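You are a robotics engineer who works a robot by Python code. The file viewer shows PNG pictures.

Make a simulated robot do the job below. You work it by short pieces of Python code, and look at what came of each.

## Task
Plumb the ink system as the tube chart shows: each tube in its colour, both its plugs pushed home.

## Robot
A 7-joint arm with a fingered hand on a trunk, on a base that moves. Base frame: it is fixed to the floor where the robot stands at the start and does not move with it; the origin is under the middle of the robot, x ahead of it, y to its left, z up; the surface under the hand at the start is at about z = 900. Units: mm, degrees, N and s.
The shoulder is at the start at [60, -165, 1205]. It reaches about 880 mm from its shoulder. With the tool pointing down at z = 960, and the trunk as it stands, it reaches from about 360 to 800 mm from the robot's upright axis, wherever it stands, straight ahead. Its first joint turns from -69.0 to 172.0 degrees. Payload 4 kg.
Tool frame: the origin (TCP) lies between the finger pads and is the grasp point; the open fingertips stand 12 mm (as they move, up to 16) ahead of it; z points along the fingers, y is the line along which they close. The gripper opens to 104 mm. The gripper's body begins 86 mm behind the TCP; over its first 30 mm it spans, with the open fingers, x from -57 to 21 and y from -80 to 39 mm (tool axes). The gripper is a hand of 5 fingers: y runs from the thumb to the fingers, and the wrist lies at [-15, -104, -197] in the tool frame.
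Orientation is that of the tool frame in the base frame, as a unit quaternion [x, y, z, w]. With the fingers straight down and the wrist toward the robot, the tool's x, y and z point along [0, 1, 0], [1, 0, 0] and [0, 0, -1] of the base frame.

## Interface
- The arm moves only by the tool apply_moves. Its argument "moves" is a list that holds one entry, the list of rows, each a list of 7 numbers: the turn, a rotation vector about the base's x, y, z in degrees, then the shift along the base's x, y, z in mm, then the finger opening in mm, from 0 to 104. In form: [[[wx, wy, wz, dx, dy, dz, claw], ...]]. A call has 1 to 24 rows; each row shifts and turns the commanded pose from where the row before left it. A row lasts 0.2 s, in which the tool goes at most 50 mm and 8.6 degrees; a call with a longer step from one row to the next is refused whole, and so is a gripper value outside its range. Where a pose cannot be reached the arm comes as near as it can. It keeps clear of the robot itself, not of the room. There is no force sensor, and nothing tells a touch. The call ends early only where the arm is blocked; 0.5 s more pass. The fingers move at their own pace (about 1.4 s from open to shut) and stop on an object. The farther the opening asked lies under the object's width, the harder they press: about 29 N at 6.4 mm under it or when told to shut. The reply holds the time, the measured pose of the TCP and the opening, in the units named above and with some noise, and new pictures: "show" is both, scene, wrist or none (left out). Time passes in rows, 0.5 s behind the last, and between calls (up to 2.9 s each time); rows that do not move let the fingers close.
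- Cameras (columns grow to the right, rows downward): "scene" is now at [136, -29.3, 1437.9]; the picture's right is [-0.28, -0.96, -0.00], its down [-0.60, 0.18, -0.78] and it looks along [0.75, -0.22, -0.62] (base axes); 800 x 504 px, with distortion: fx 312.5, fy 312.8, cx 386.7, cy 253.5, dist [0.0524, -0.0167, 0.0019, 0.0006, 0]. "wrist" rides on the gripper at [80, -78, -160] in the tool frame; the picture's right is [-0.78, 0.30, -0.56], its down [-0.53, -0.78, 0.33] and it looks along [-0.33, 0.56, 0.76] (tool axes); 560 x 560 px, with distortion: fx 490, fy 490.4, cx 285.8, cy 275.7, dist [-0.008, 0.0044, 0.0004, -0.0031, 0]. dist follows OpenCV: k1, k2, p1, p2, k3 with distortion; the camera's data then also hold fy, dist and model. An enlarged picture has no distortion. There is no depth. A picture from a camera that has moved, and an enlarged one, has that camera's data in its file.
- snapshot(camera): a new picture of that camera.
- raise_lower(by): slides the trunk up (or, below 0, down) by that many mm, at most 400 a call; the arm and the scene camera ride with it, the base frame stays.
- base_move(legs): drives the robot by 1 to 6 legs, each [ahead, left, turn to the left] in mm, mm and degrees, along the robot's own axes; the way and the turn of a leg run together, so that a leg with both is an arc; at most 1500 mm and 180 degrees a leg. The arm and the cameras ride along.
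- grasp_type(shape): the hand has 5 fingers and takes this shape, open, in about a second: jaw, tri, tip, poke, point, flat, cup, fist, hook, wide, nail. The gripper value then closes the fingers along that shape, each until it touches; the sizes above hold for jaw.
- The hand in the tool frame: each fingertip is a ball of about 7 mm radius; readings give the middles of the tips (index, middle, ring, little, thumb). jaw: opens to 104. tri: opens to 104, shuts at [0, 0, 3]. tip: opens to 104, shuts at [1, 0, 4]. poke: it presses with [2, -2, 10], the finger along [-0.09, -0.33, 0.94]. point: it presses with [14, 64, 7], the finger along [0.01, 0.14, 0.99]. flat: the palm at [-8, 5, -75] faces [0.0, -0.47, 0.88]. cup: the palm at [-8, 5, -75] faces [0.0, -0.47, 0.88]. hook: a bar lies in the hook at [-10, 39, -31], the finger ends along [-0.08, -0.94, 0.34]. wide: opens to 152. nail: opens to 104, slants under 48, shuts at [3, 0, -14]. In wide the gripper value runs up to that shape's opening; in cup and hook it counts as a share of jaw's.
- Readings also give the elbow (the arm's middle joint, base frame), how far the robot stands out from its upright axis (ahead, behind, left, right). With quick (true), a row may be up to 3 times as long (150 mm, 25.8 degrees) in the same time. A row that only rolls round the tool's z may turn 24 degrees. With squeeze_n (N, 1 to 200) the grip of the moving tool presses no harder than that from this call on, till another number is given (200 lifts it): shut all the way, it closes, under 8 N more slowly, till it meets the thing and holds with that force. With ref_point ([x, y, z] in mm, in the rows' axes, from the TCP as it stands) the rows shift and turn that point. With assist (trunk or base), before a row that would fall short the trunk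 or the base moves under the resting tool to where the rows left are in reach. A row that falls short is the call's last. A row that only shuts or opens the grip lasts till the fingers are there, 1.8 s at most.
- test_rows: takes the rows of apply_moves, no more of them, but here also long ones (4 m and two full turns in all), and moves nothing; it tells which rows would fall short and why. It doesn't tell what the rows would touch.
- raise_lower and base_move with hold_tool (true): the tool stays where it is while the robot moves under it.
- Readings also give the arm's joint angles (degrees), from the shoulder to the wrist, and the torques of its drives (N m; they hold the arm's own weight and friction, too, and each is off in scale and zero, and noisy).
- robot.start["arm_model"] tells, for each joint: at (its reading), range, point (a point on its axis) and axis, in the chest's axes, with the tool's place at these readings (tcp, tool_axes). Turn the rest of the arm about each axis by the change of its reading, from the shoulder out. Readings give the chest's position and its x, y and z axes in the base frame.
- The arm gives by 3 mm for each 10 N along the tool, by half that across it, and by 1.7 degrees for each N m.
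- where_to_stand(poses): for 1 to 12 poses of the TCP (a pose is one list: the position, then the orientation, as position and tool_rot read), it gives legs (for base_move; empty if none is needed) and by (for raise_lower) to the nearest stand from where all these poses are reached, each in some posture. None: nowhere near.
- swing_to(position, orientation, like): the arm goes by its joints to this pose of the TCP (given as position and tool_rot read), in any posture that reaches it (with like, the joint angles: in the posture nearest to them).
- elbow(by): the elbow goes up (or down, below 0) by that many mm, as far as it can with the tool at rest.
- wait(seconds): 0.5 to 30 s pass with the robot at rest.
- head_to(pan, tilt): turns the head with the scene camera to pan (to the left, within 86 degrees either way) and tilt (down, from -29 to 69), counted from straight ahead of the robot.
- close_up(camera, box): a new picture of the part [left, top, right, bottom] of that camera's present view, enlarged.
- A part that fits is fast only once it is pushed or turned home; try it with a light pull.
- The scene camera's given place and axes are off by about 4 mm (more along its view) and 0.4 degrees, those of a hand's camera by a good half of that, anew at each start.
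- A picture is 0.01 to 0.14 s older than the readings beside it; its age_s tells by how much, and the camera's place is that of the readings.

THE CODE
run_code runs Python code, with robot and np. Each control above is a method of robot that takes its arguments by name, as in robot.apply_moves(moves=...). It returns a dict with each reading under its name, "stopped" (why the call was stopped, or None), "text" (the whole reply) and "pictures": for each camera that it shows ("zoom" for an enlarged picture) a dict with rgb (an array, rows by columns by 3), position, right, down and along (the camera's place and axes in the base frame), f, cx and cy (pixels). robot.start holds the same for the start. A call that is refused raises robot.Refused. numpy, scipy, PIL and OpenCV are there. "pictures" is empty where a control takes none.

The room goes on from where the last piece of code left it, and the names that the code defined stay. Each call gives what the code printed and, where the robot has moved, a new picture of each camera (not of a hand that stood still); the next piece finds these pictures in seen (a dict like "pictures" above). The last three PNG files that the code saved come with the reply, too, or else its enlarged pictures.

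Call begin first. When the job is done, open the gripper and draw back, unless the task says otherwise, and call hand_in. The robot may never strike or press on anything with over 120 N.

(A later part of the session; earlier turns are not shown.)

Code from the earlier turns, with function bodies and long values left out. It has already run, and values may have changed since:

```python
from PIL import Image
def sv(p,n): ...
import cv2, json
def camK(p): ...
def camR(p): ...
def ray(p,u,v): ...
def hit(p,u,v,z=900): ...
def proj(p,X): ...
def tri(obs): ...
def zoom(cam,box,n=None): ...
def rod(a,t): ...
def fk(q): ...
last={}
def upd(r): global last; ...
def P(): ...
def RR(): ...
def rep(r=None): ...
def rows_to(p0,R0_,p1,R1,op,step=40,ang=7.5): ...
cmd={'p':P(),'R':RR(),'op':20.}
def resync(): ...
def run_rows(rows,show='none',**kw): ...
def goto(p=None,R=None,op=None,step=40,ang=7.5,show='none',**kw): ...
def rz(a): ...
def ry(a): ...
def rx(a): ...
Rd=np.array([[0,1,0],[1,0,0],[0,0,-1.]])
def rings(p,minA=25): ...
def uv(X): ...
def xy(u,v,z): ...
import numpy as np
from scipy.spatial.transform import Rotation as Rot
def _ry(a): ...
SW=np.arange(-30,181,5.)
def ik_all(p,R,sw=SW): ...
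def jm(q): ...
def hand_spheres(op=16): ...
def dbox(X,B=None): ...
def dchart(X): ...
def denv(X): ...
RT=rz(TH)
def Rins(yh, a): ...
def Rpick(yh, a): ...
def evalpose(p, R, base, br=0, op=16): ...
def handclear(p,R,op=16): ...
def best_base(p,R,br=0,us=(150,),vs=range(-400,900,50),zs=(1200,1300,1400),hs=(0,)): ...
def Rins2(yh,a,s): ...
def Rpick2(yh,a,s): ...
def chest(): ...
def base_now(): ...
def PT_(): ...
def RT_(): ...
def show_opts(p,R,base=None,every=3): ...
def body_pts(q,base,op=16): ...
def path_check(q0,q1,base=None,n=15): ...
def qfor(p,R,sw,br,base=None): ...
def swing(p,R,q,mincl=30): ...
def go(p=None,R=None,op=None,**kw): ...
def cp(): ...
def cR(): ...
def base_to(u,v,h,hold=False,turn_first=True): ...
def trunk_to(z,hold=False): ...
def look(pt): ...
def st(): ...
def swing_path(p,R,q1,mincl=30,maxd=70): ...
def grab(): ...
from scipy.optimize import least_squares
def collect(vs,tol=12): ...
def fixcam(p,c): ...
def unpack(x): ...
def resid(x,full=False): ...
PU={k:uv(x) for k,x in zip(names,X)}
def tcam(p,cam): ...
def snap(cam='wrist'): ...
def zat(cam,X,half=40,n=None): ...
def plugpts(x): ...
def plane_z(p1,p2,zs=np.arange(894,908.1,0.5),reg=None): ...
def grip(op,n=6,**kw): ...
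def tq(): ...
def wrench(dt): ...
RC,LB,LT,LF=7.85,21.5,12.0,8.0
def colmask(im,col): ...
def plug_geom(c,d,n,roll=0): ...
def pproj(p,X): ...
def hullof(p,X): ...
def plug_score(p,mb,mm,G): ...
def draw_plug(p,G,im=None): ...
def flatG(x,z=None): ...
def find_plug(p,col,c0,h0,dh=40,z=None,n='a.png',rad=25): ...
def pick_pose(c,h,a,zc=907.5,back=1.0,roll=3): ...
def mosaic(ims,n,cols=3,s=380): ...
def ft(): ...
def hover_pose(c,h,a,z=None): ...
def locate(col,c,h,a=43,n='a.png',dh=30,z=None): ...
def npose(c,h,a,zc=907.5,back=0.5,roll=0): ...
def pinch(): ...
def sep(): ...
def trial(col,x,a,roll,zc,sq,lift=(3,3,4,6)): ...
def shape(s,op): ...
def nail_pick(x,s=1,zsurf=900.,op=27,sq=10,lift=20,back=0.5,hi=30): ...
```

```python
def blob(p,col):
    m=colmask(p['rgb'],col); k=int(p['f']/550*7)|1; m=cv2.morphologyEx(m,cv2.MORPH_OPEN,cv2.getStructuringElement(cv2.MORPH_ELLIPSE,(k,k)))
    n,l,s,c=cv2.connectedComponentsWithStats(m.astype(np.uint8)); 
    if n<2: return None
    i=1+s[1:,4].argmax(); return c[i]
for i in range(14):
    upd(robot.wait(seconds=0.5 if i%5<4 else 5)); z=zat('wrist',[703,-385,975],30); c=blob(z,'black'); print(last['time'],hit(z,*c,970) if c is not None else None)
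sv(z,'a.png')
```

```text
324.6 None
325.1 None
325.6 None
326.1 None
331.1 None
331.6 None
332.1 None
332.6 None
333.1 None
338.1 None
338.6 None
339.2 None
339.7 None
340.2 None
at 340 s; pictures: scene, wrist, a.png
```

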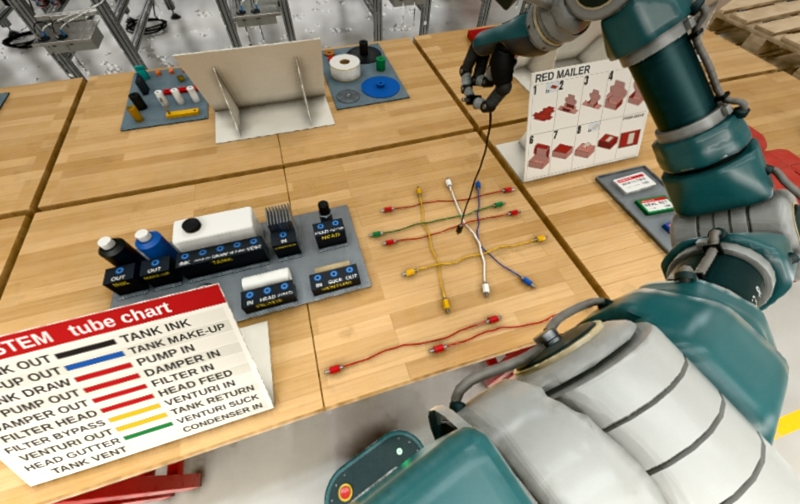

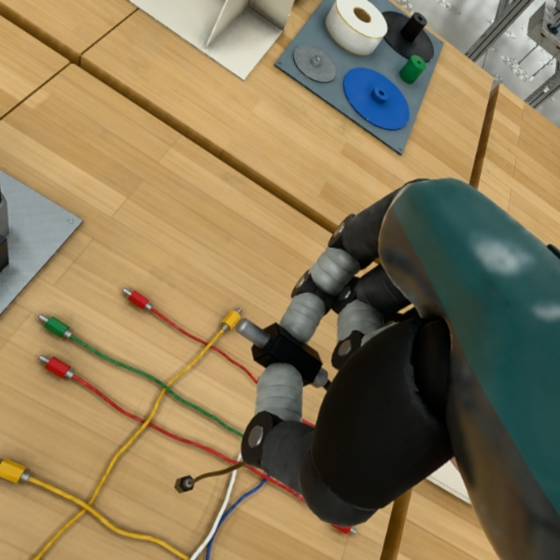

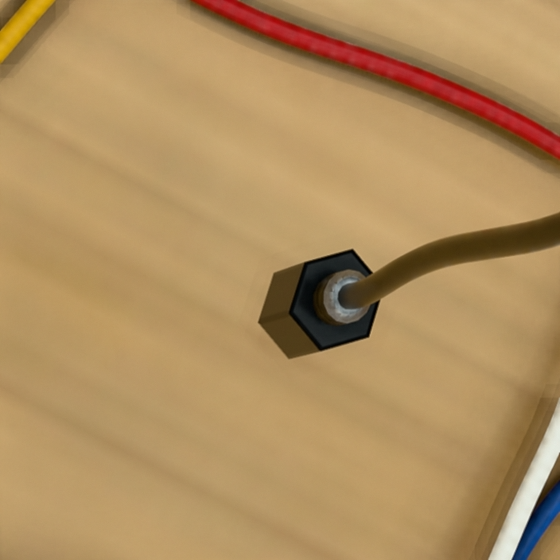

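```python
def gon(p,n,R=None,**kw):
    p=RT@np.array(p,float); R1=cmd['R'] if R is None else RT@R
    rv=Rot.from_matrix(R1@cmd['R'].T).as_rotvec(degrees=True); d=p-cmd['p']
    return run_rows([[*map(float,rv/n),*map(float,d/n),float(cmd['op'])]]*n,**kw)
gon([740,-150,1450],12); st()
base_to(158,250,15); st()
S=look([817,282,1000])
gon([765,312,1420],12); st()
```

```text
t 343.1 p [ 741.92 -150.58 1447.3 ] cmd [ 740. -150. 1450.] op 8.9 J [-17. 132.  32. 101. 111. -57.  48.] el [ 399. -414. 1626.] base [ 154.  -61.   15. 1410.] 
t 345.2 p [ 743.85  170.98 1446.9 ] cmd [ 743.85  170.98 1446.9 ] op 9.1 J [-17. 131.  31. 101. 111. -57.  48.] el [ 402. -100. 1626.] base [ 155.  260.   16. 1408.] 
t 349.5 p [ 763.68  310.88 1420.4 ] cmd [ 765.  312. 1420.] op 9.1 J [-38. 144.  53.  95. 101. -59.  66.] el [ 488.  -13. 1622.] base [ 155.  255.   16. 1408.]
at 350 s; pictures: scene, wrist
```

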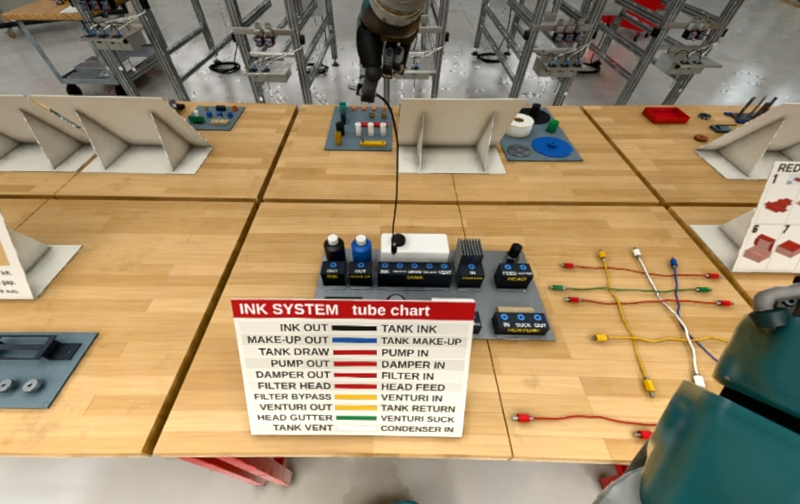

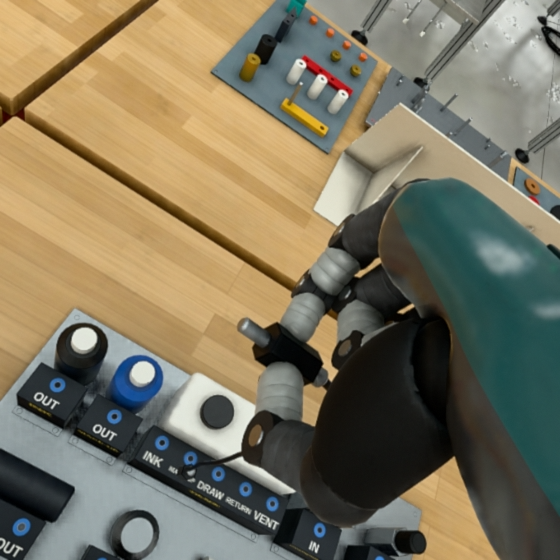

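```python
r=upd(robot.elbow(by=-70)); st()
ims=[]
for i in range(4):
    upd(robot.wait(seconds=0.9)); a=zat('scene',[770,270,1040],70); b=zat('wrist',[770,270,1040],60); 
    ims+=[a['rgb'][:,147:653],b['rgb']]
    globals()['sa%d'%i]=a; globals()['sb%d'%i]=b
mosaic(ims[0::2]+ims[1::2],'a.png',cols=4,s=330)
```

```text
t 353.8 p [ 763.29  311.02 1420.8 ] cmd [ 765.  312. 1420.] op 9.1 J [-55. 138.  77.  95.  87. -74.  68.] el [ 525.  -29. 1557.] base [ 155.  255.   16. 1408.]
at 360 s; pictures: scene, wrist, a.png
```

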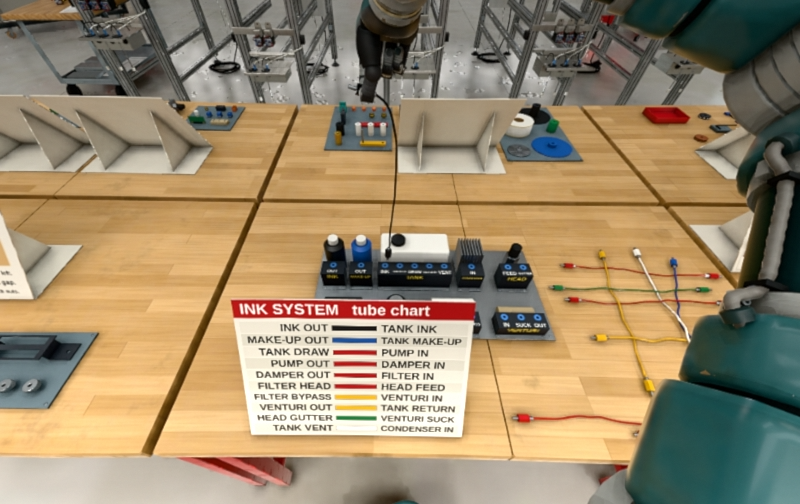

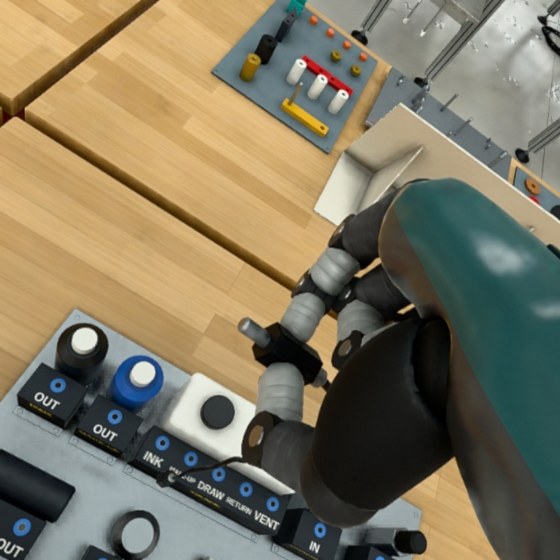

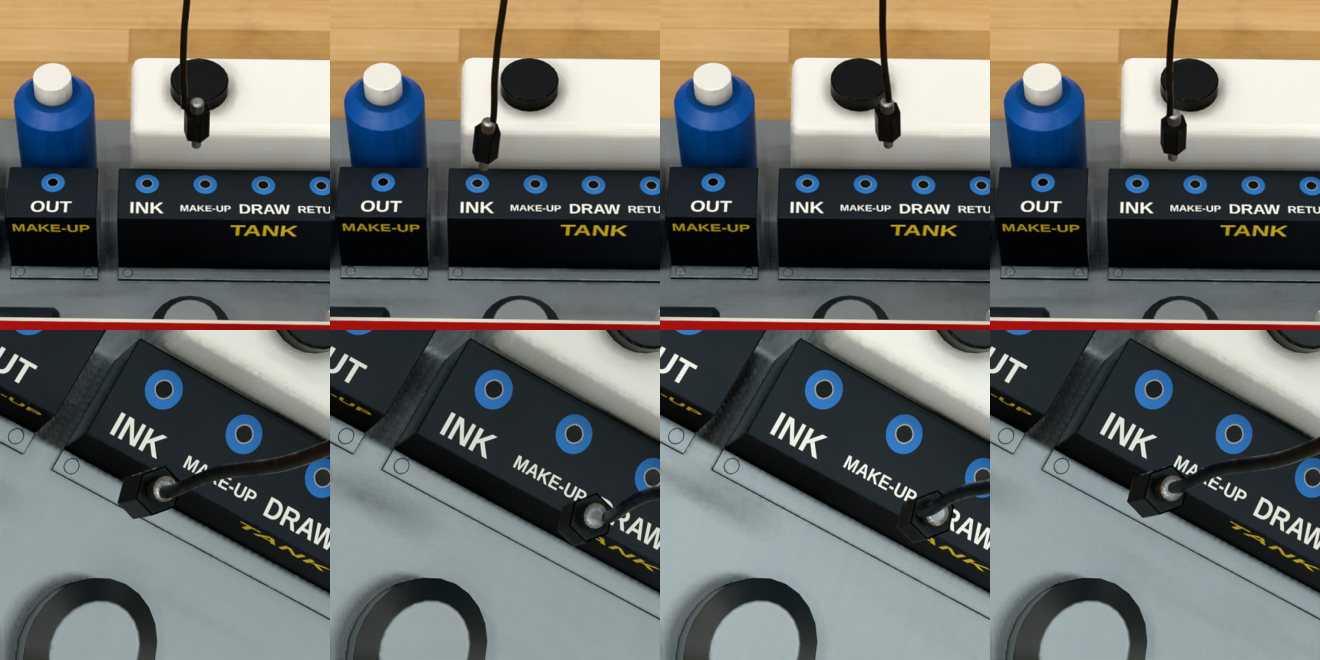

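```python
k=506/330;k2=560/330
X,res=tri([(sa0,147+193*k,110*k),(sb0,216*k2,172*k2)]); print(X,res)  # ferrule top
OFF=X-[0,0,41.5]-cp(); print('tip offset',OFF)
tgt=np.array([811,270,961.7])
gon(tgt-OFF+[0,0,25],12); upd(robot.wait(seconds=1)); gon(tgt-OFF+[0,0,-2],12); upd(robot.wait(seconds=2)); st()
a=zat('scene',[815,270,975],30,'a.png'); b=zat('wrist',[815,270,975],30,'b.png')
```

```text
[ 768.3   257.82 1091.57] [3.67 3.67]
tip offset [   3.3   -54.18 -369.93]
t 371.6 p [ 807.26  323.69 1331.  ] cmd [ 807.7   324.18 1329.63] op 9.2 J [-59. 141.  65.  92.  83. -60.  70.] el [ 542.   -7. 1543.] base [ 156.  256.   16. 1409.]
at 372 s; pictures: scene, wrist, a.png, b.png
```

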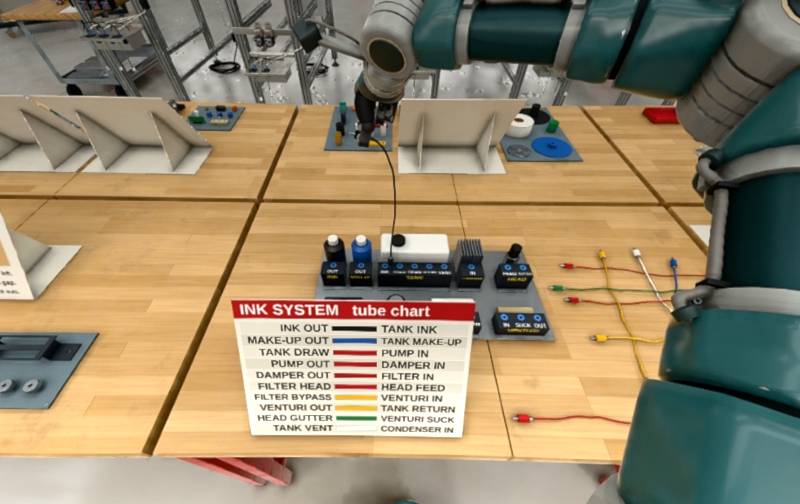

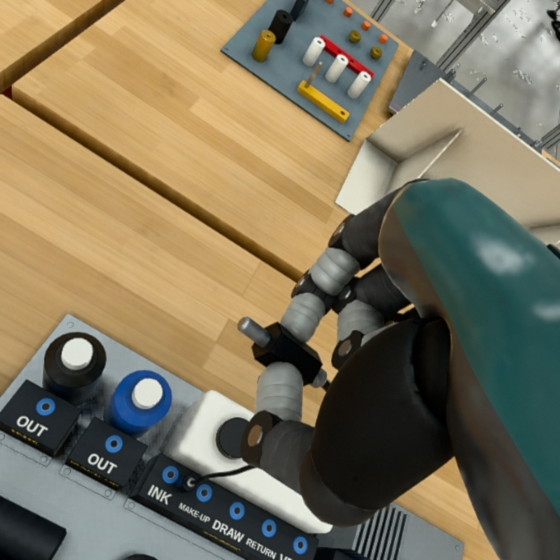

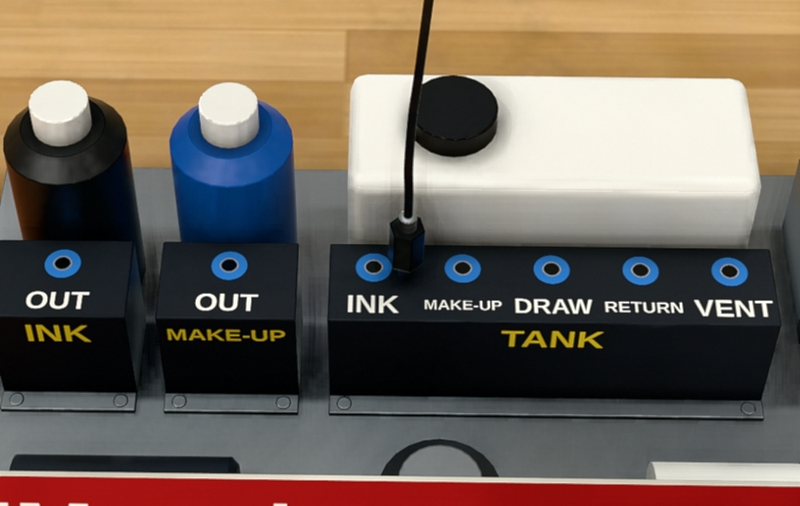

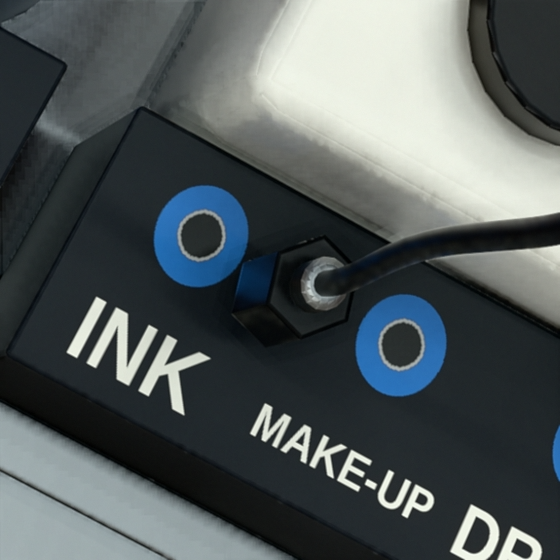

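```python
def ringfit(p):
    # sub-pixel ring centres matched to ports
    out={}
    for x,y,a_,b_ in rings(p):
        k=min(PU,key=lambda k:np.linalg.norm(pproj(p,PU[k][None])[0]-[x,y])); dep=(PU[k]-p['position'])@p['along']
        if dep>0 and np.linalg.norm(pproj(p,PU[k][None])[0]-[x,y])*dep/p['f']<7 and 14.5<a_*dep/p['f']<19.5: out[k]=np.array([x,y])
    return out
def recal(p,near=None,verbose=False):
    # shift the camera sideways so that the rings land on the known ports
    o=ringfit(p); q=dict(p)
    if not o: print('no rings'); return q
    E=[];Wt_=[]
    for k,px in o.items():
        dep=(PU[k]-p['position'])@p['along']; e=(pproj(p,PU[k][None])[0]-px)*dep/p['f']; E.append(e); Wt_.append(1 if near is None else 1/(30+np.linalg.norm(PU[k]-near))**2)
    e=np.average(E,0,Wt_); q['position']=p['position']+e[0]*p['right']+e[1]*p['down']
    if verbose: print('recal',len(o),e,np.std(E,0))
    return q
def updir(tx,ty): d=np.array([np.tan(np.radians(tx)),np.tan(np.radians(ty)),-1.]); return d/np.linalg.norm(d)
def hexc(x,s,i):
    d=updir(x[3],x[4]); n=np.cross(d,[0,1,0]); n/=np.linalg.norm(n); m=np.cross(d,n); an=np.radians(x[5]+60*i)
    return np.array(x[:3])-d*(LT+(LB if s else 0))+RC*(np.cos(an)*n+np.sin(an)*m)
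def upG(x):
    d=updir(x[3],x[4]); n=np.cross(d,[0,1,0]); n/=np.linalg.norm(n); return plug_geom(np.array(x[:3])-d*(LT+LB/2),d,n,x[5])
bw=recal(b,PU['T_INK'],True); aw=recal(a,PU['T_INK'],True)
top=[(275,257),(327,236),None,(350,320),(302,339),(268,305)]; bot={0:(243,266),5:(232,313),4:(267,347)}
def rr(x):
    o=[pproj(bw,hexc(x,1,i)[None])[0]-t for i,t in enumerate(top) if t]+[pproj(bw,hexc(x,0,i)[None])[0]-t for i,t in bot.items()]
    o.append(pproj(aw,(np.array(x[:3])-updir(x[3],x[4])*(LT+LB+LF))[None])[0]-(407,217))
    return np.ravel(o)
s=min([least_squares(rr,[810,266,962,0,0,r0]) for r0 in range(0,360,60)],key=lambda s:s.cost); print(s.x,s.cost)
Image.fromarray(np.hstack([draw_plug(bw,upG(s.x)),cv2.resize(draw_plug(aw,upG(s.x))[180:320,330:470],(560,560))])).save('a.png')
```

```text
recal 2 [0.89 1.32] [0.16 0.2 ]
recal 7 [0.21 0.55] [0.07 0.15]
[812.11 267.79 961.46  -0.19   1.63 282.9 ] 22.73656172066077
at 372 s; pictures: a.png
```

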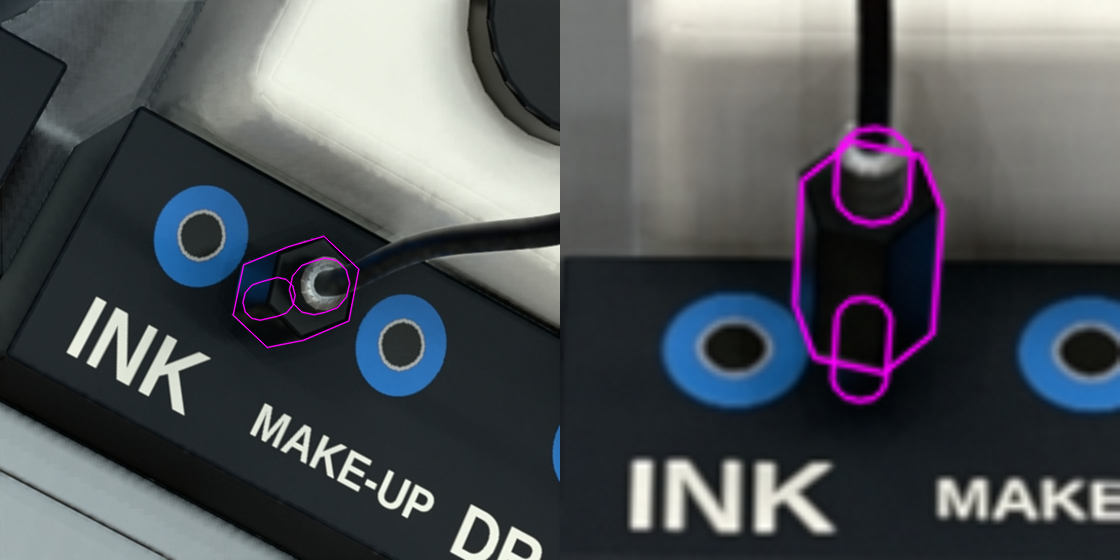

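```python
def ferrule(p,guess,rad=7):
    g=pproj(p,np.array([guess]))[0]; ppm=p['f']/((np.array(guess)-p['position'])@p['along'])
    im=p['rgb'].astype(float); mx=im.max(2); mn=im.min(2); m=((mn>70)&(mx-mn<0.3*mx)).astype(np.float32)
    yy,xx=np.mgrid[-int(6*ppm):int(6*ppm)+1,-int(6*ppm):int(6*ppm)+1]; r_=np.hypot(xx,yy)/ppm
    K=((r_>2.2)&(r_<3.7)).astype(np.float32); K/=K.sum(); K2=((r_>4.6)&(r_<6)).astype(np.float32); K-=K2/K2.sum()
    c=cv2.filter2D(m,-1,K); Y,X_=np.mgrid[:m.shape[0],:m.shape[1]]; c[np.hypot(X_-g[0],Y-g[1])>rad*ppm]=-1
    iy,ix=np.unravel_index(c.argmax(),c.shape); return hit(p,ix,iy,guess[2]),c.max()
print(ferrule(bw,[812,267,1002.5]))
gon(cp()+[0,0,5],6); gon(cp()+[4.5,14.1,0],12); upd(robot.wait(seconds=0.6))
ims=[]
for i in range(8):
    upd(robot.wait(seconds=0.5 if i%2 else 0.9)); b=recal(zat('wrist',[815,280,975],30),PU['T_INK']); print(last['time'],*ferrule(b,[816.6,281,1006.5],10)); ims.append(b['rgb'][130:430,130:430])
mosaic(ims[:4],'a.png',cols=4,s=300)
```

```text
(array([ 812.39,  267.02, 1002.5 ]), np.float32(0.6790909))
379.9 [ 810.39  283.01 1006.5 ] 0.5934066
380.4 [ 814.1   282.26 1006.5 ] 0.7049546
381.3 [ 818.18  283.29 1006.5 ] 0.63169456
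382.2 [ 825.18  276.53 1006.5 ] 0.37894732
383.8 [ 814.65  284.36 1006.5 ] 0.61080587
384.8 [ 815.28  283.87 1006.5 ] 0.63736266
385.7 [ 816.43  282.5  1006.5 ] 0.67216116
386.2 [ 816.43  282.5  1006.5 ] 0.7069597
at 386 s; pictures: scene, wrist, a.png
```

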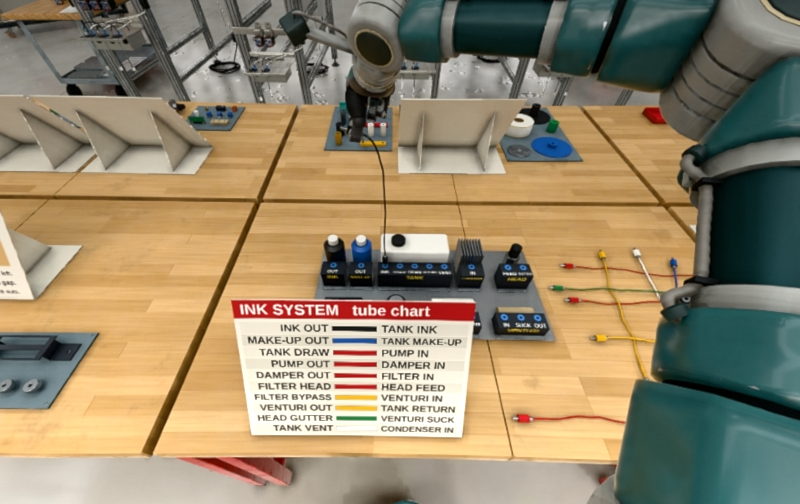

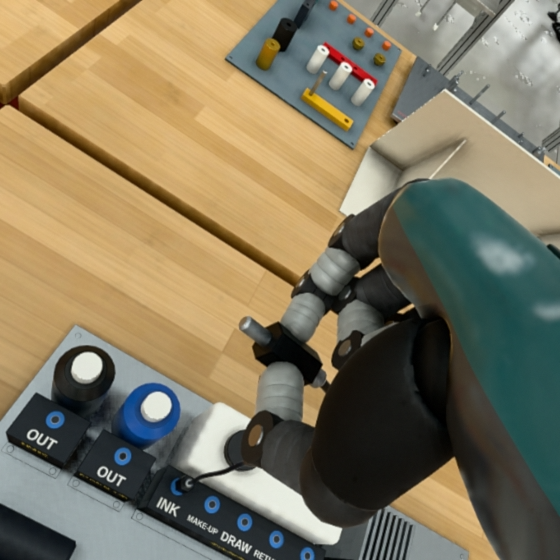

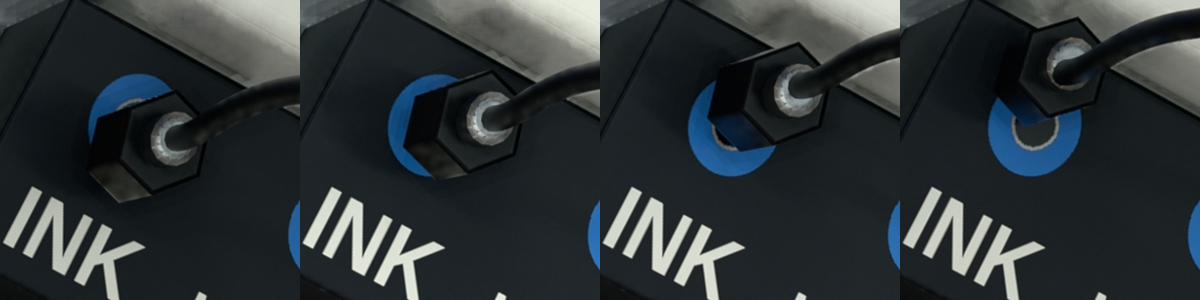

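```python
ims=[]
for i in range(8):
    gon(cp()+[0,0,-0.7],3); upd(robot.wait(seconds=1.5)); b=recal(zat('wrist',[815,280,975],30),PU['T_INK']); print(cp()[2],*ferrule(b,[816.6,281,1003],12)); ims.append(b['rgb'][130:430,130:430])
a=zat('scene',[815,280,975],30); ims[0]=a['rgb'][173:333,320:480]
mosaic(ims,'a.png',cols=4,s=300)
```

```text
1333.926019528092 [ 817.45  281.65 1003.  ] 0.68772894
1333.226019528092 [ 814.12  273.98 1003.  ] 0.6245421
1332.5260195280919 [ 813.92  271.77 1003.  ] 0.62728935
1331.8260195280918 [ 812.67  271.25 1003.  ] 0.6657509
1331.1260195280918 [ 812.81  271.15 1003.  ] 0.6712454
1330.4260195280917 [ 812.64  271.13 1003.  ] 0.71818185
1329.7260195280917 [ 813.08  271.56 1003.  ] 0.65
1329.0260195280916 [ 813.16  271.66 1003.  ] 0.6263538
at 405 s; pictures: scene, wrist, a.png
```

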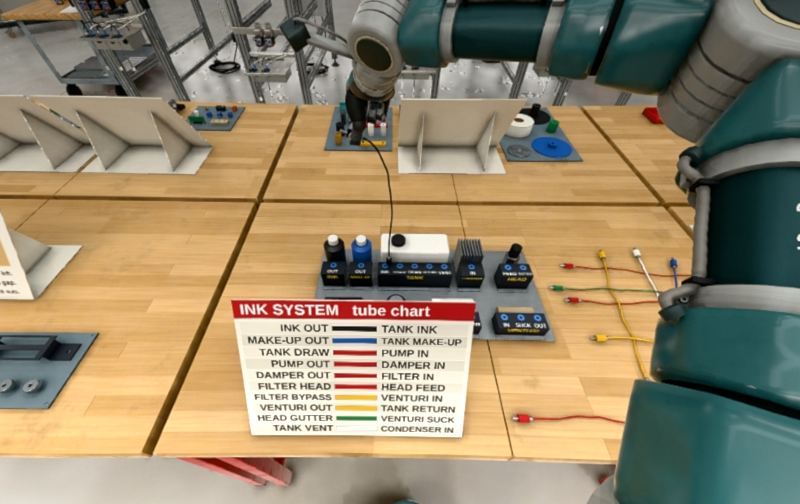

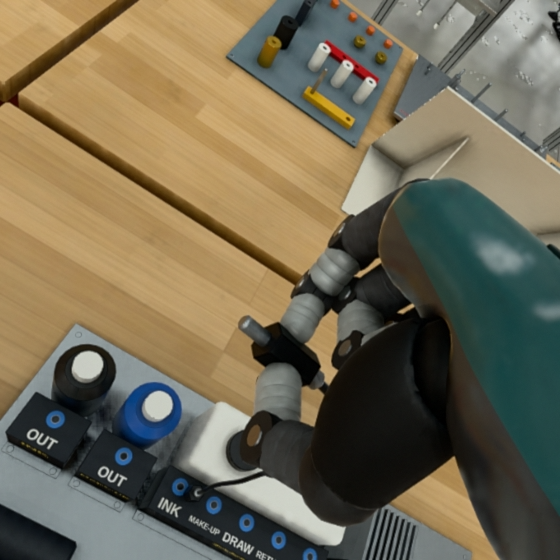

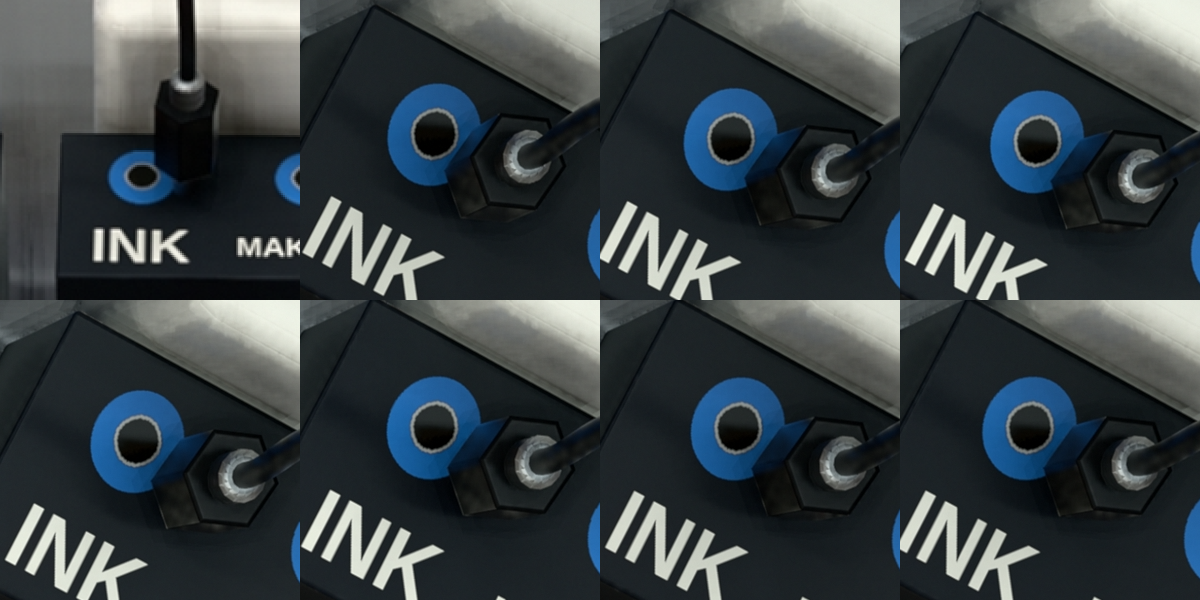

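```python
ims=[]; gon(cp()+[0,0,1.5],3); f=np.array([813,271.6,1003.])
for i in range(12):
    e=PU['T_INK'][:2]-f[:2]; stp=e*0.6; 
    if np.linalg.norm(stp)>3: stp*=3/np.linalg.norm(stp)
    gon(cp()+[*stp,0],6); upd(robot.wait(seconds=1.2)); b=recal(zat('wrist',[815,280,975],30),PU['T_INK']); f,sc=ferrule(b,[f[0],f[1],1003],12); print(cp(),f,round(sc,2)); ims.append(b['rgb'][130:430,130:430])
    if np.linalg.norm(PU['T_INK'][:2]-f[:2])<1: break
a=zat('scene',[815,280,975],30); ims=ims[-3:]+[a['rgb'][173:333,320:480]]
mosaic(ims,'a.png',cols=4,s=300)
```

```text
[ 813.19  341.11 1330.53] [ 812.93  271.36 1003.  ] 0.71
[ 814.18  343.94 1330.53] [ 812.74  271.27 1003.  ] 0.67
[ 815.21  346.76 1330.53] [ 813.56  271.6  1003.  ] 0.61
[ 816.06  349.64 1330.53] [ 813.09  272.17 1003.  ] 0.69
[ 817.08  352.46 1330.53] [ 815.88  281.42 1003.  ] 0.58
at 420 s; pictures: scene, wrist, a.png
```

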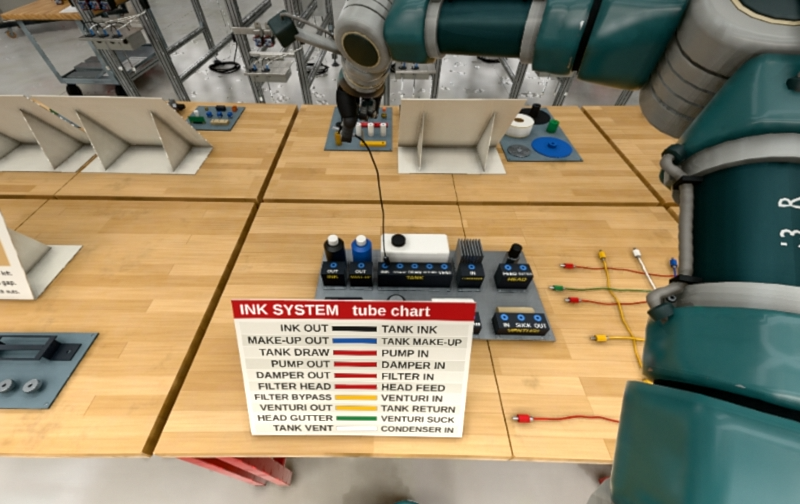

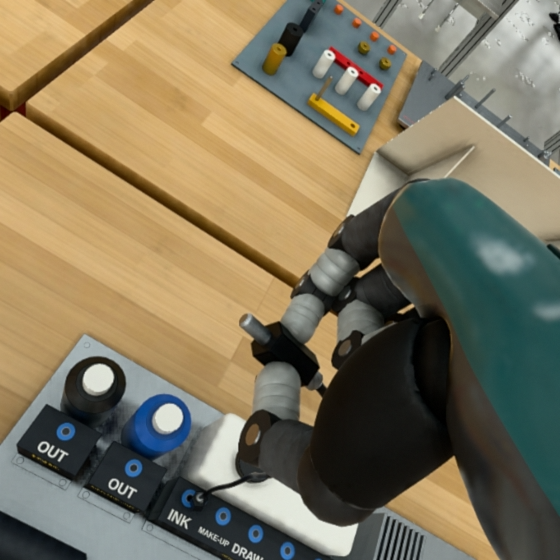

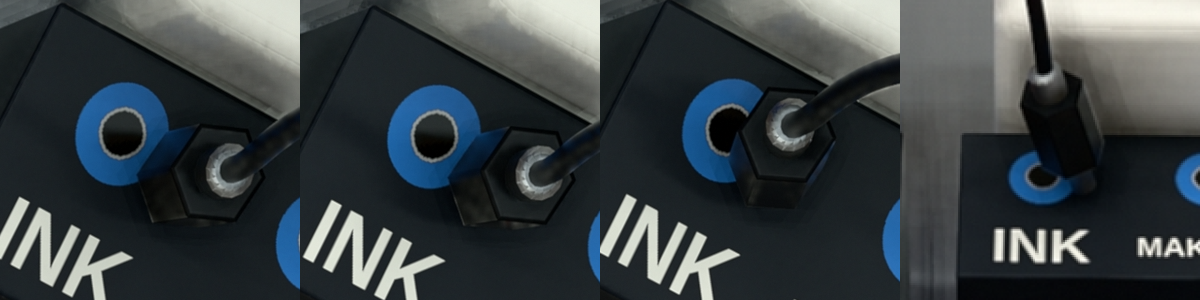

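```python
def hop(n=3,h=6,rest=4):
    o=float(cmd['op']); run_rows(([[0,0,0,0,0,h,o],[0,0,0,0,0,-h,o]]+[[0,0,0,0,0,0,o]]*rest)*n)
gon([812.2,338.3,1330.0],6); ims=[]; f=np.array([814,276,1003.])
for i in range(6):
    hop(2); b=recal(zat('wrist',[815,280,975],30),PU['T_INK']); f,sc=ferrule(b,[f[0],f[1],1003],14); print(cp(),f,round(sc,2)); ims.append(b['rgb'][130:430,130:430])
a=zat('scene',[815,280,975],30); ims=ims[1:]+[a['rgb'][173:333,320:480]]
mosaic(ims,'a.png',cols=3,s=300)
```

```text
[ 812.2  338.3 1330. ] [ 825.79  281.47 1003.  ] 0.27
[ 812.2  338.3 1330. ] [ 826.94  268.41 1003.  ] 0.38
[ 812.2  338.3 1330. ] [ 827.8   259.39 1003.  ] 0.51
[ 812.2  338.3 1330. ] [ 827.26  272.69 1003.  ] 0.47
[ 812.2  338.3 1330. ] [ 827.68  258.65 1003.  ] 0.52
[ 812.2  338.3 1330. ] [ 827.78  244.32 1003.  ] 0.39
at 439 s; pictures: scene, wrist, a.png
```

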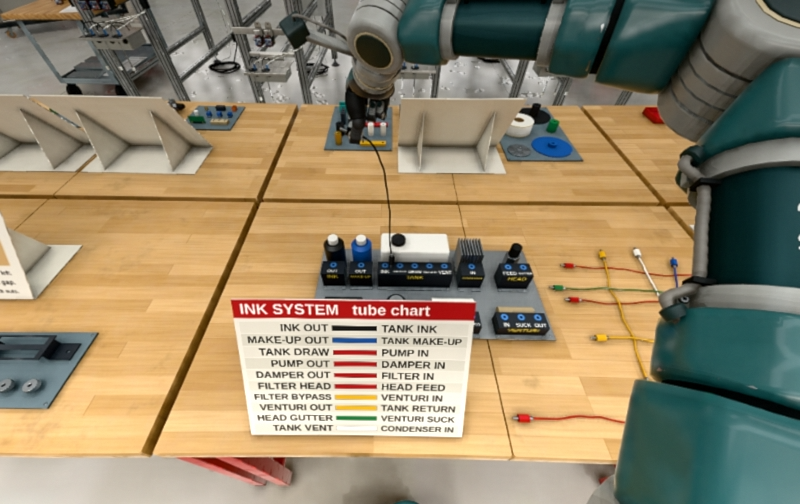

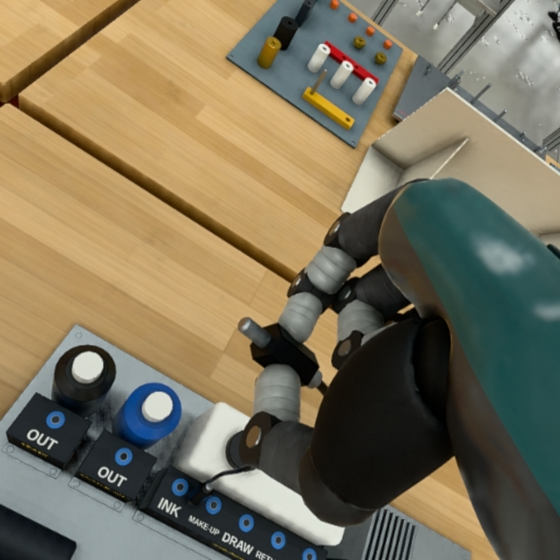

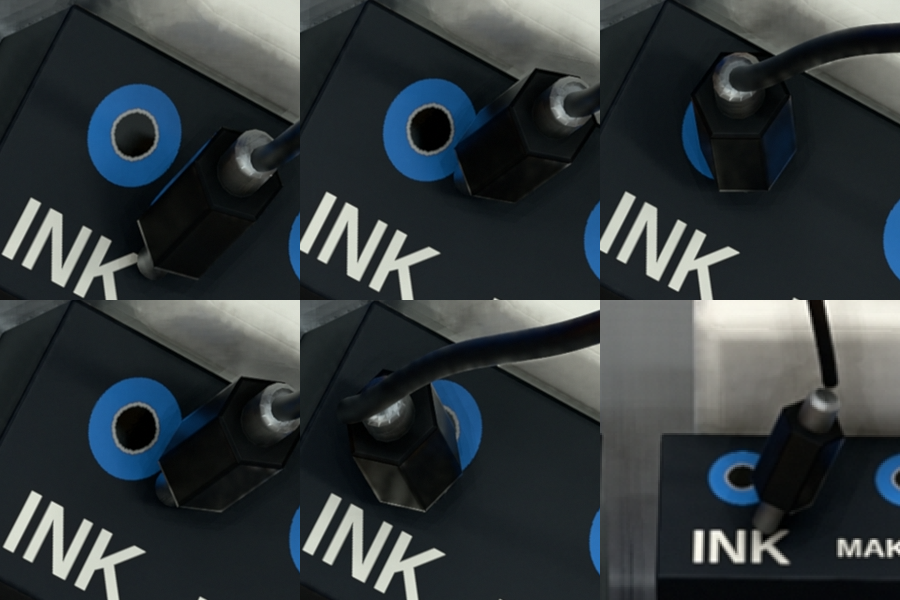

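```python
gon(cp()+[0,0,25],6)
src2=open('kin.py').read().replace("def ik_all(p,R,sw=SW):","def ik_all(p,R,sw=SW,sb=None):").replace("    a=np.where((mg(alt)>mg(a)+20)[:,None],alt,a)\n","    sb=SB[0] if sb is None else sb\n    if sb==1: a=alt\n")
i0=src2.index('def ik_all'); i1=src2.index('def jm'); SB=[0]; exec(src2[i0:i1])
def Rreg(h,a=45,roll=28): return rz(h-90)@ry(roll)@rx(a)@Rd
pS=np.array([868,117,1005.])
def search(poses,us=(160,),vs=range(-300,700,75),hs=(-20,0,20,40),zs=(1250,1400),br=0,top=4):
    out=[]
    for u in us:
      for v in vs:
        for h in hs:
          for z in zs:
            sc=[];info=[]
            for p,R in poses:
                o=evalpose(np.array(p,float),R,(u,v,h,z),br)
                if o is None: sc.append(-99); info.append(None); continue
                q,cl,E=o; s_=np.minimum(np.minimum(jm(q),cl/2),np.abs(q[:,5])*1.5); s_=np.minimum(s_,np.minimum(q[:,3]-15,40)); s2=np.convolve(np.minimum(s_,30),np.ones(7)/7,'same'); i=s2.argmax(); ok=s_>8
                sc.append(s2[i]); info.append((int(SW[i]),(int(SW[ok].min()),int(SW[ok].max())) if ok.any() else None,q[i].round().astype(int).tolist()))
            out.append((min(sc)+0.1*np.mean(sc),(u,v,h,z),info))
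    out.sort(key=lambda x:-x[0])
    for o in out[:top]:
        print(round(o[0],1),o[1]); [print('    ',i) for i in o[2]]
    return out
print(handclear(pS+[0,0,2],Rreg(0)).round(),handclear(pS-[0,0,14],Rpick(-90,0)).round())
o=search([(pS,Rpick(-90,0)),(pS,Rreg(0)),(PU['T_INK']+[0,0,13],Rins(100,45))],top=3)
o=search([(pS,Rpick(-90,0)),(pS,Rreg(0))],top=3)
o=search([(np.array([896,150,1005.]),Rpick(0,0)),(np.array([896,150,1005.]),Rreg(90)),(PU['T_INK']+[0,0,13],Rins(100,45))],top=2)
```

```text
[ -1.  13.  25.  51.   6.  21.  43.  63.  25.  28.  36.  15.  15.  24.
  48.  54.  65. 100.  74. 174. 179.] [  1.   9.  32.  63.  -7.   0.  28.  57.  30.  38.  45.  23.  28.  34.
  61.  66.  68.  88. 109. 132. 141.]
19.6 (160, 75, 40, 1400)
     (115, (70, 135), [80, 36, -114, 45, 81, -92, 142])
     (110, (30, 125), [75, 58, -110, 89, 41, -71, -151])
     (100, (40, 130), [57, 56, -91, 85, 6, -16, 17])
16.0 (160, 150, 40, 1400)
     (110, (75, 135), [77, 49, -107, 56, 73, -92, 142])
     (110, (45, 125), [69, 69, -104, 94, 36, -67, -155])
     (105, (55, 130), [52, 66, -88, 90, -5, -11, 25])
14.8 (160, 150, 20, 1400)
     (75, (-30, 135), [68, 15, -74, 29, 41, -98, 126])
     (115, (45, 130), [83, 39, -121, 83, 44, -63, -155])
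     (85, (55, 130), [54, 40, -82, 79, 51, -15, -43])
19.4 (160, 75, 40, 1400)
     (115, (70, 135), [80, 36, -114, 45, 81, -92, 142])
     (110, (30, 125), [75, 58, -110, 89, 41, -71, -151])
15.9 (160, 150, 40, 1400)
     (110, (75, 135), [77, 49, -107, 56, 73, -92, 142])
     (110, (45, 125), [69, 69, -104, 94, 36, -67, -155])
14.7 (160, 150, 20, 1400)
     (75, (-30, 135), [68, 15, -74, 29, 41, -98, 126])
     (115, (45, 130), [83, 39, -121, 83, 44, -63, -155])
33.0 (160, -150, 40, 1250)
     (30, (-30, 135), [63, 14, -26, 52, 4, -84, 48])
     (0, (-30, 130), [56, 14, 10, 52, 25, -79, 50])
     (95, (10, 135), [81, 28, -97, 66, 46, -30, -9])
33.0 (160, -75, 40, 1250)
     (75, (-15, 130), [74, 40, -70, 68, 41, -79, 67])
     (25, (-30, 125), [48, 31, -6, 63, 48, -79, 57])
     (90, (20, 130), [76, 41, -90, 82, 41, -33, -10])
at 444 s; pictures: scene, wrist
```

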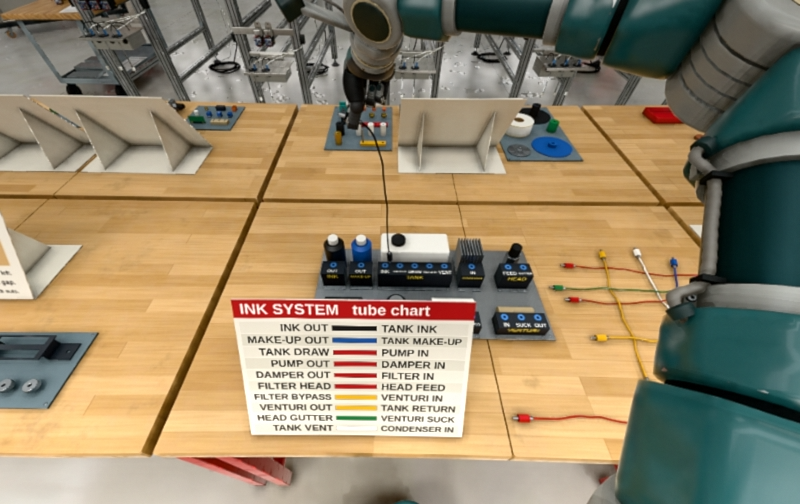

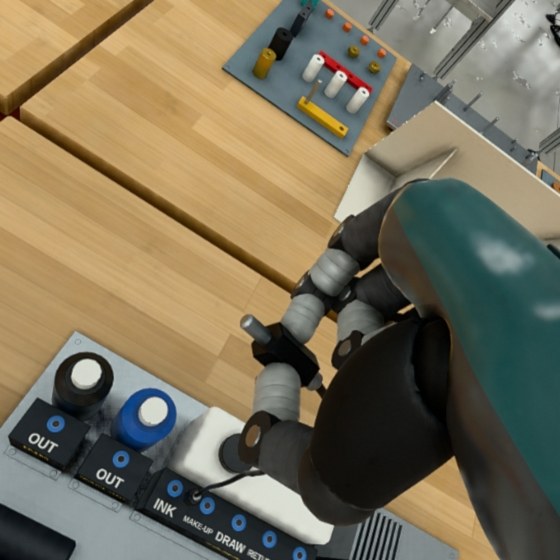

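```python
gon([740,200,1440],12); st()
p=cp();R=cR()
for sw in (70,90,110):
    q=qfor(p,R,sw,0); cl,ps=path_check(last['joint angles'],q,n=9); print(sw,q.round(),cl.min().round()); print((ps-p).round().T)
```

```text
t 449.8 p [ 737.57  202.11 1439.8 ] cmd [ 740.  200. 1440.] op 9.0 J [-43. 122.  69. 103.  93. -75.  58.] el [ 467. -113. 1547.] base [ 156.  254.   16. 1408.] 
70 [101.  57. -64. 102.  78. -95.  55.] 260.0
[[  -5.    1.   -8.  -17.  -15.   -5.    5.    7.    0.]
 [   3. -105. -189. -232. -230. -189. -125.  -57.   -0.]
 [   5.   26.   20.   -7.  -40.  -60.  -58.  -35.    1.]]
90 [ 129.   59. -101.  102.   90.  -79.   57.] 257.0
[[  -5.    1.   -8.  -14.   -8.    2.    7.    4.    0.]
 [   3. -109. -191. -223. -202. -144.  -74.  -19.   -0.]
 [   5.   25.   15.  -18.  -51.  -64.  -56.  -32.    1.]]
110 [ 153.   52. -134.  102.  102.  -63.   55.] 243.0
[[  -5.    1.   -7.   -8.    0.    4.   -3.   -7.   -0.]
 [   3. -115. -191. -200. -147.  -63.    9.   36.   -0.]
 [   5.   20.   -1.  -42.  -71.  -74.  -60.  -38.    1.]]
at 450 s; pictures: scene, wrist
```

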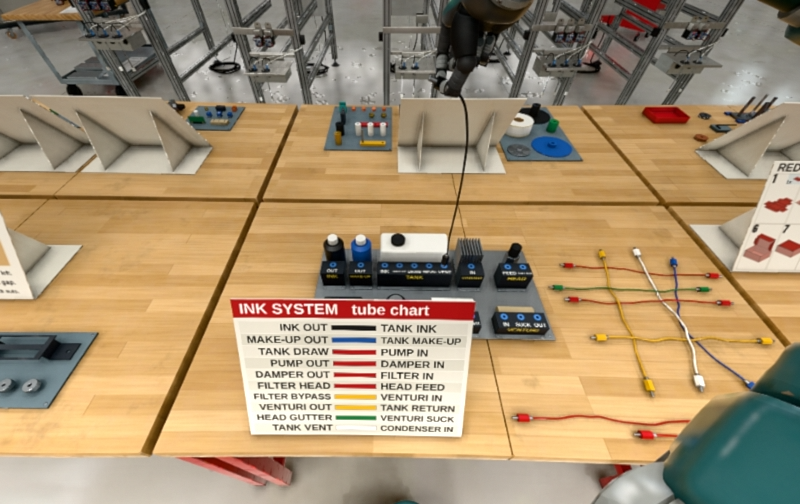

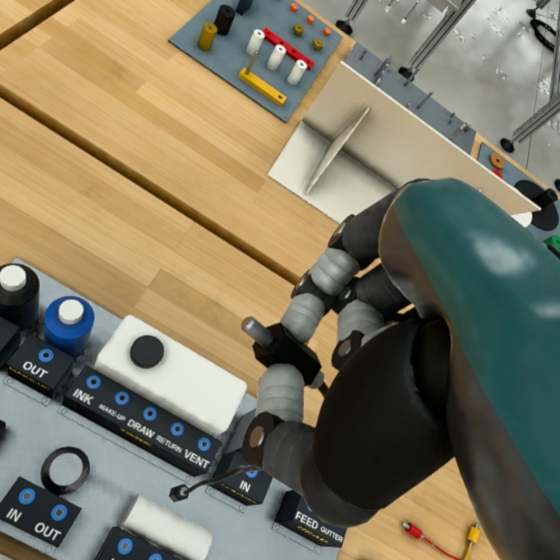

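```python
swing_path(p,R,qfor(p,R,70,0),maxd=50); st()
base_to(160,-50,40,turn_first=False); st()
gon([760,40,1400],12,R=Rpick(0,0)); st()
S=look([830,200,1000])
```

```text
swing clearance 260.0 z range 1378.0 1467.0
t 458.8 p [ 740.42  200.6  1439.6 ] cmd [ 740.  200. 1440.] op 9.0 J [100.  56. -62. 102.  77. -96.  56.] el [ 520.  -92. 1453.] base [ 155.  255.   16. 1407.] 
t 463.3 p [ 718.33  139.58 1439.2 ] cmd [ 718.33  139.58 1439.2 ] op 9.1 J [100.  56. -61. 102.  77. -96.  56.] el [ 642. -219. 1449.] base [ 165.  -58.   41. 1407.] 
t 466.3 p [ 759.54   39.02 1400.3 ] cmd [ 760.   40. 1400.] op 9.1 J [ 101.   63.  -69.  108.   65. -112.   73.] el [ 632. -256. 1450.] base [ 164.  -59.   41. 1408.]
at 468 s; pictures: scene, wrist
```

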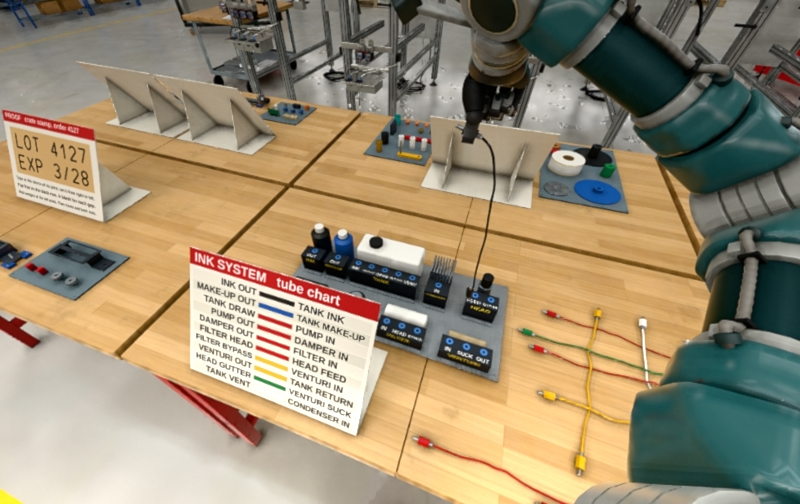

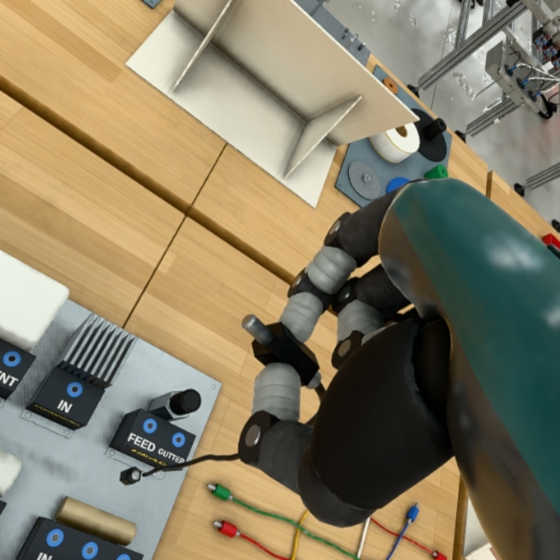

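```python
trunk_to(1290); st()
gon([752,45,1262],6); go([790,90,1200],step=12); go([830,130,1120],step=12); Wa=snap(); sv(Wa,'a.png'); go([870,170,1050],step=12); st(); Wb=snap()
Zb=zat('wrist',pinch(),30,'b.png')
```

```text
t 472.5 p [ 756.88   40.51 1283.2 ] cmd [ 756.88   40.51 1283.2 ] op 8.9 J [ 102.   63.  -70.  108.   66. -112.   73.] el [ 630. -255. 1332.] base [ 165.  -59.   41. 1288.] 
t 481.1 p [ 868.96  168.39 1047.7 ] cmd [ 870.  170. 1050.] op 9.0 J [ 76.  44. -76.  78.  44. -82.  75.] el [ 649. -147. 1242.] base [ 165.  -57.   41. 1296.]
at 481 s; pictures: scene, wrist, a.png, b.png
```

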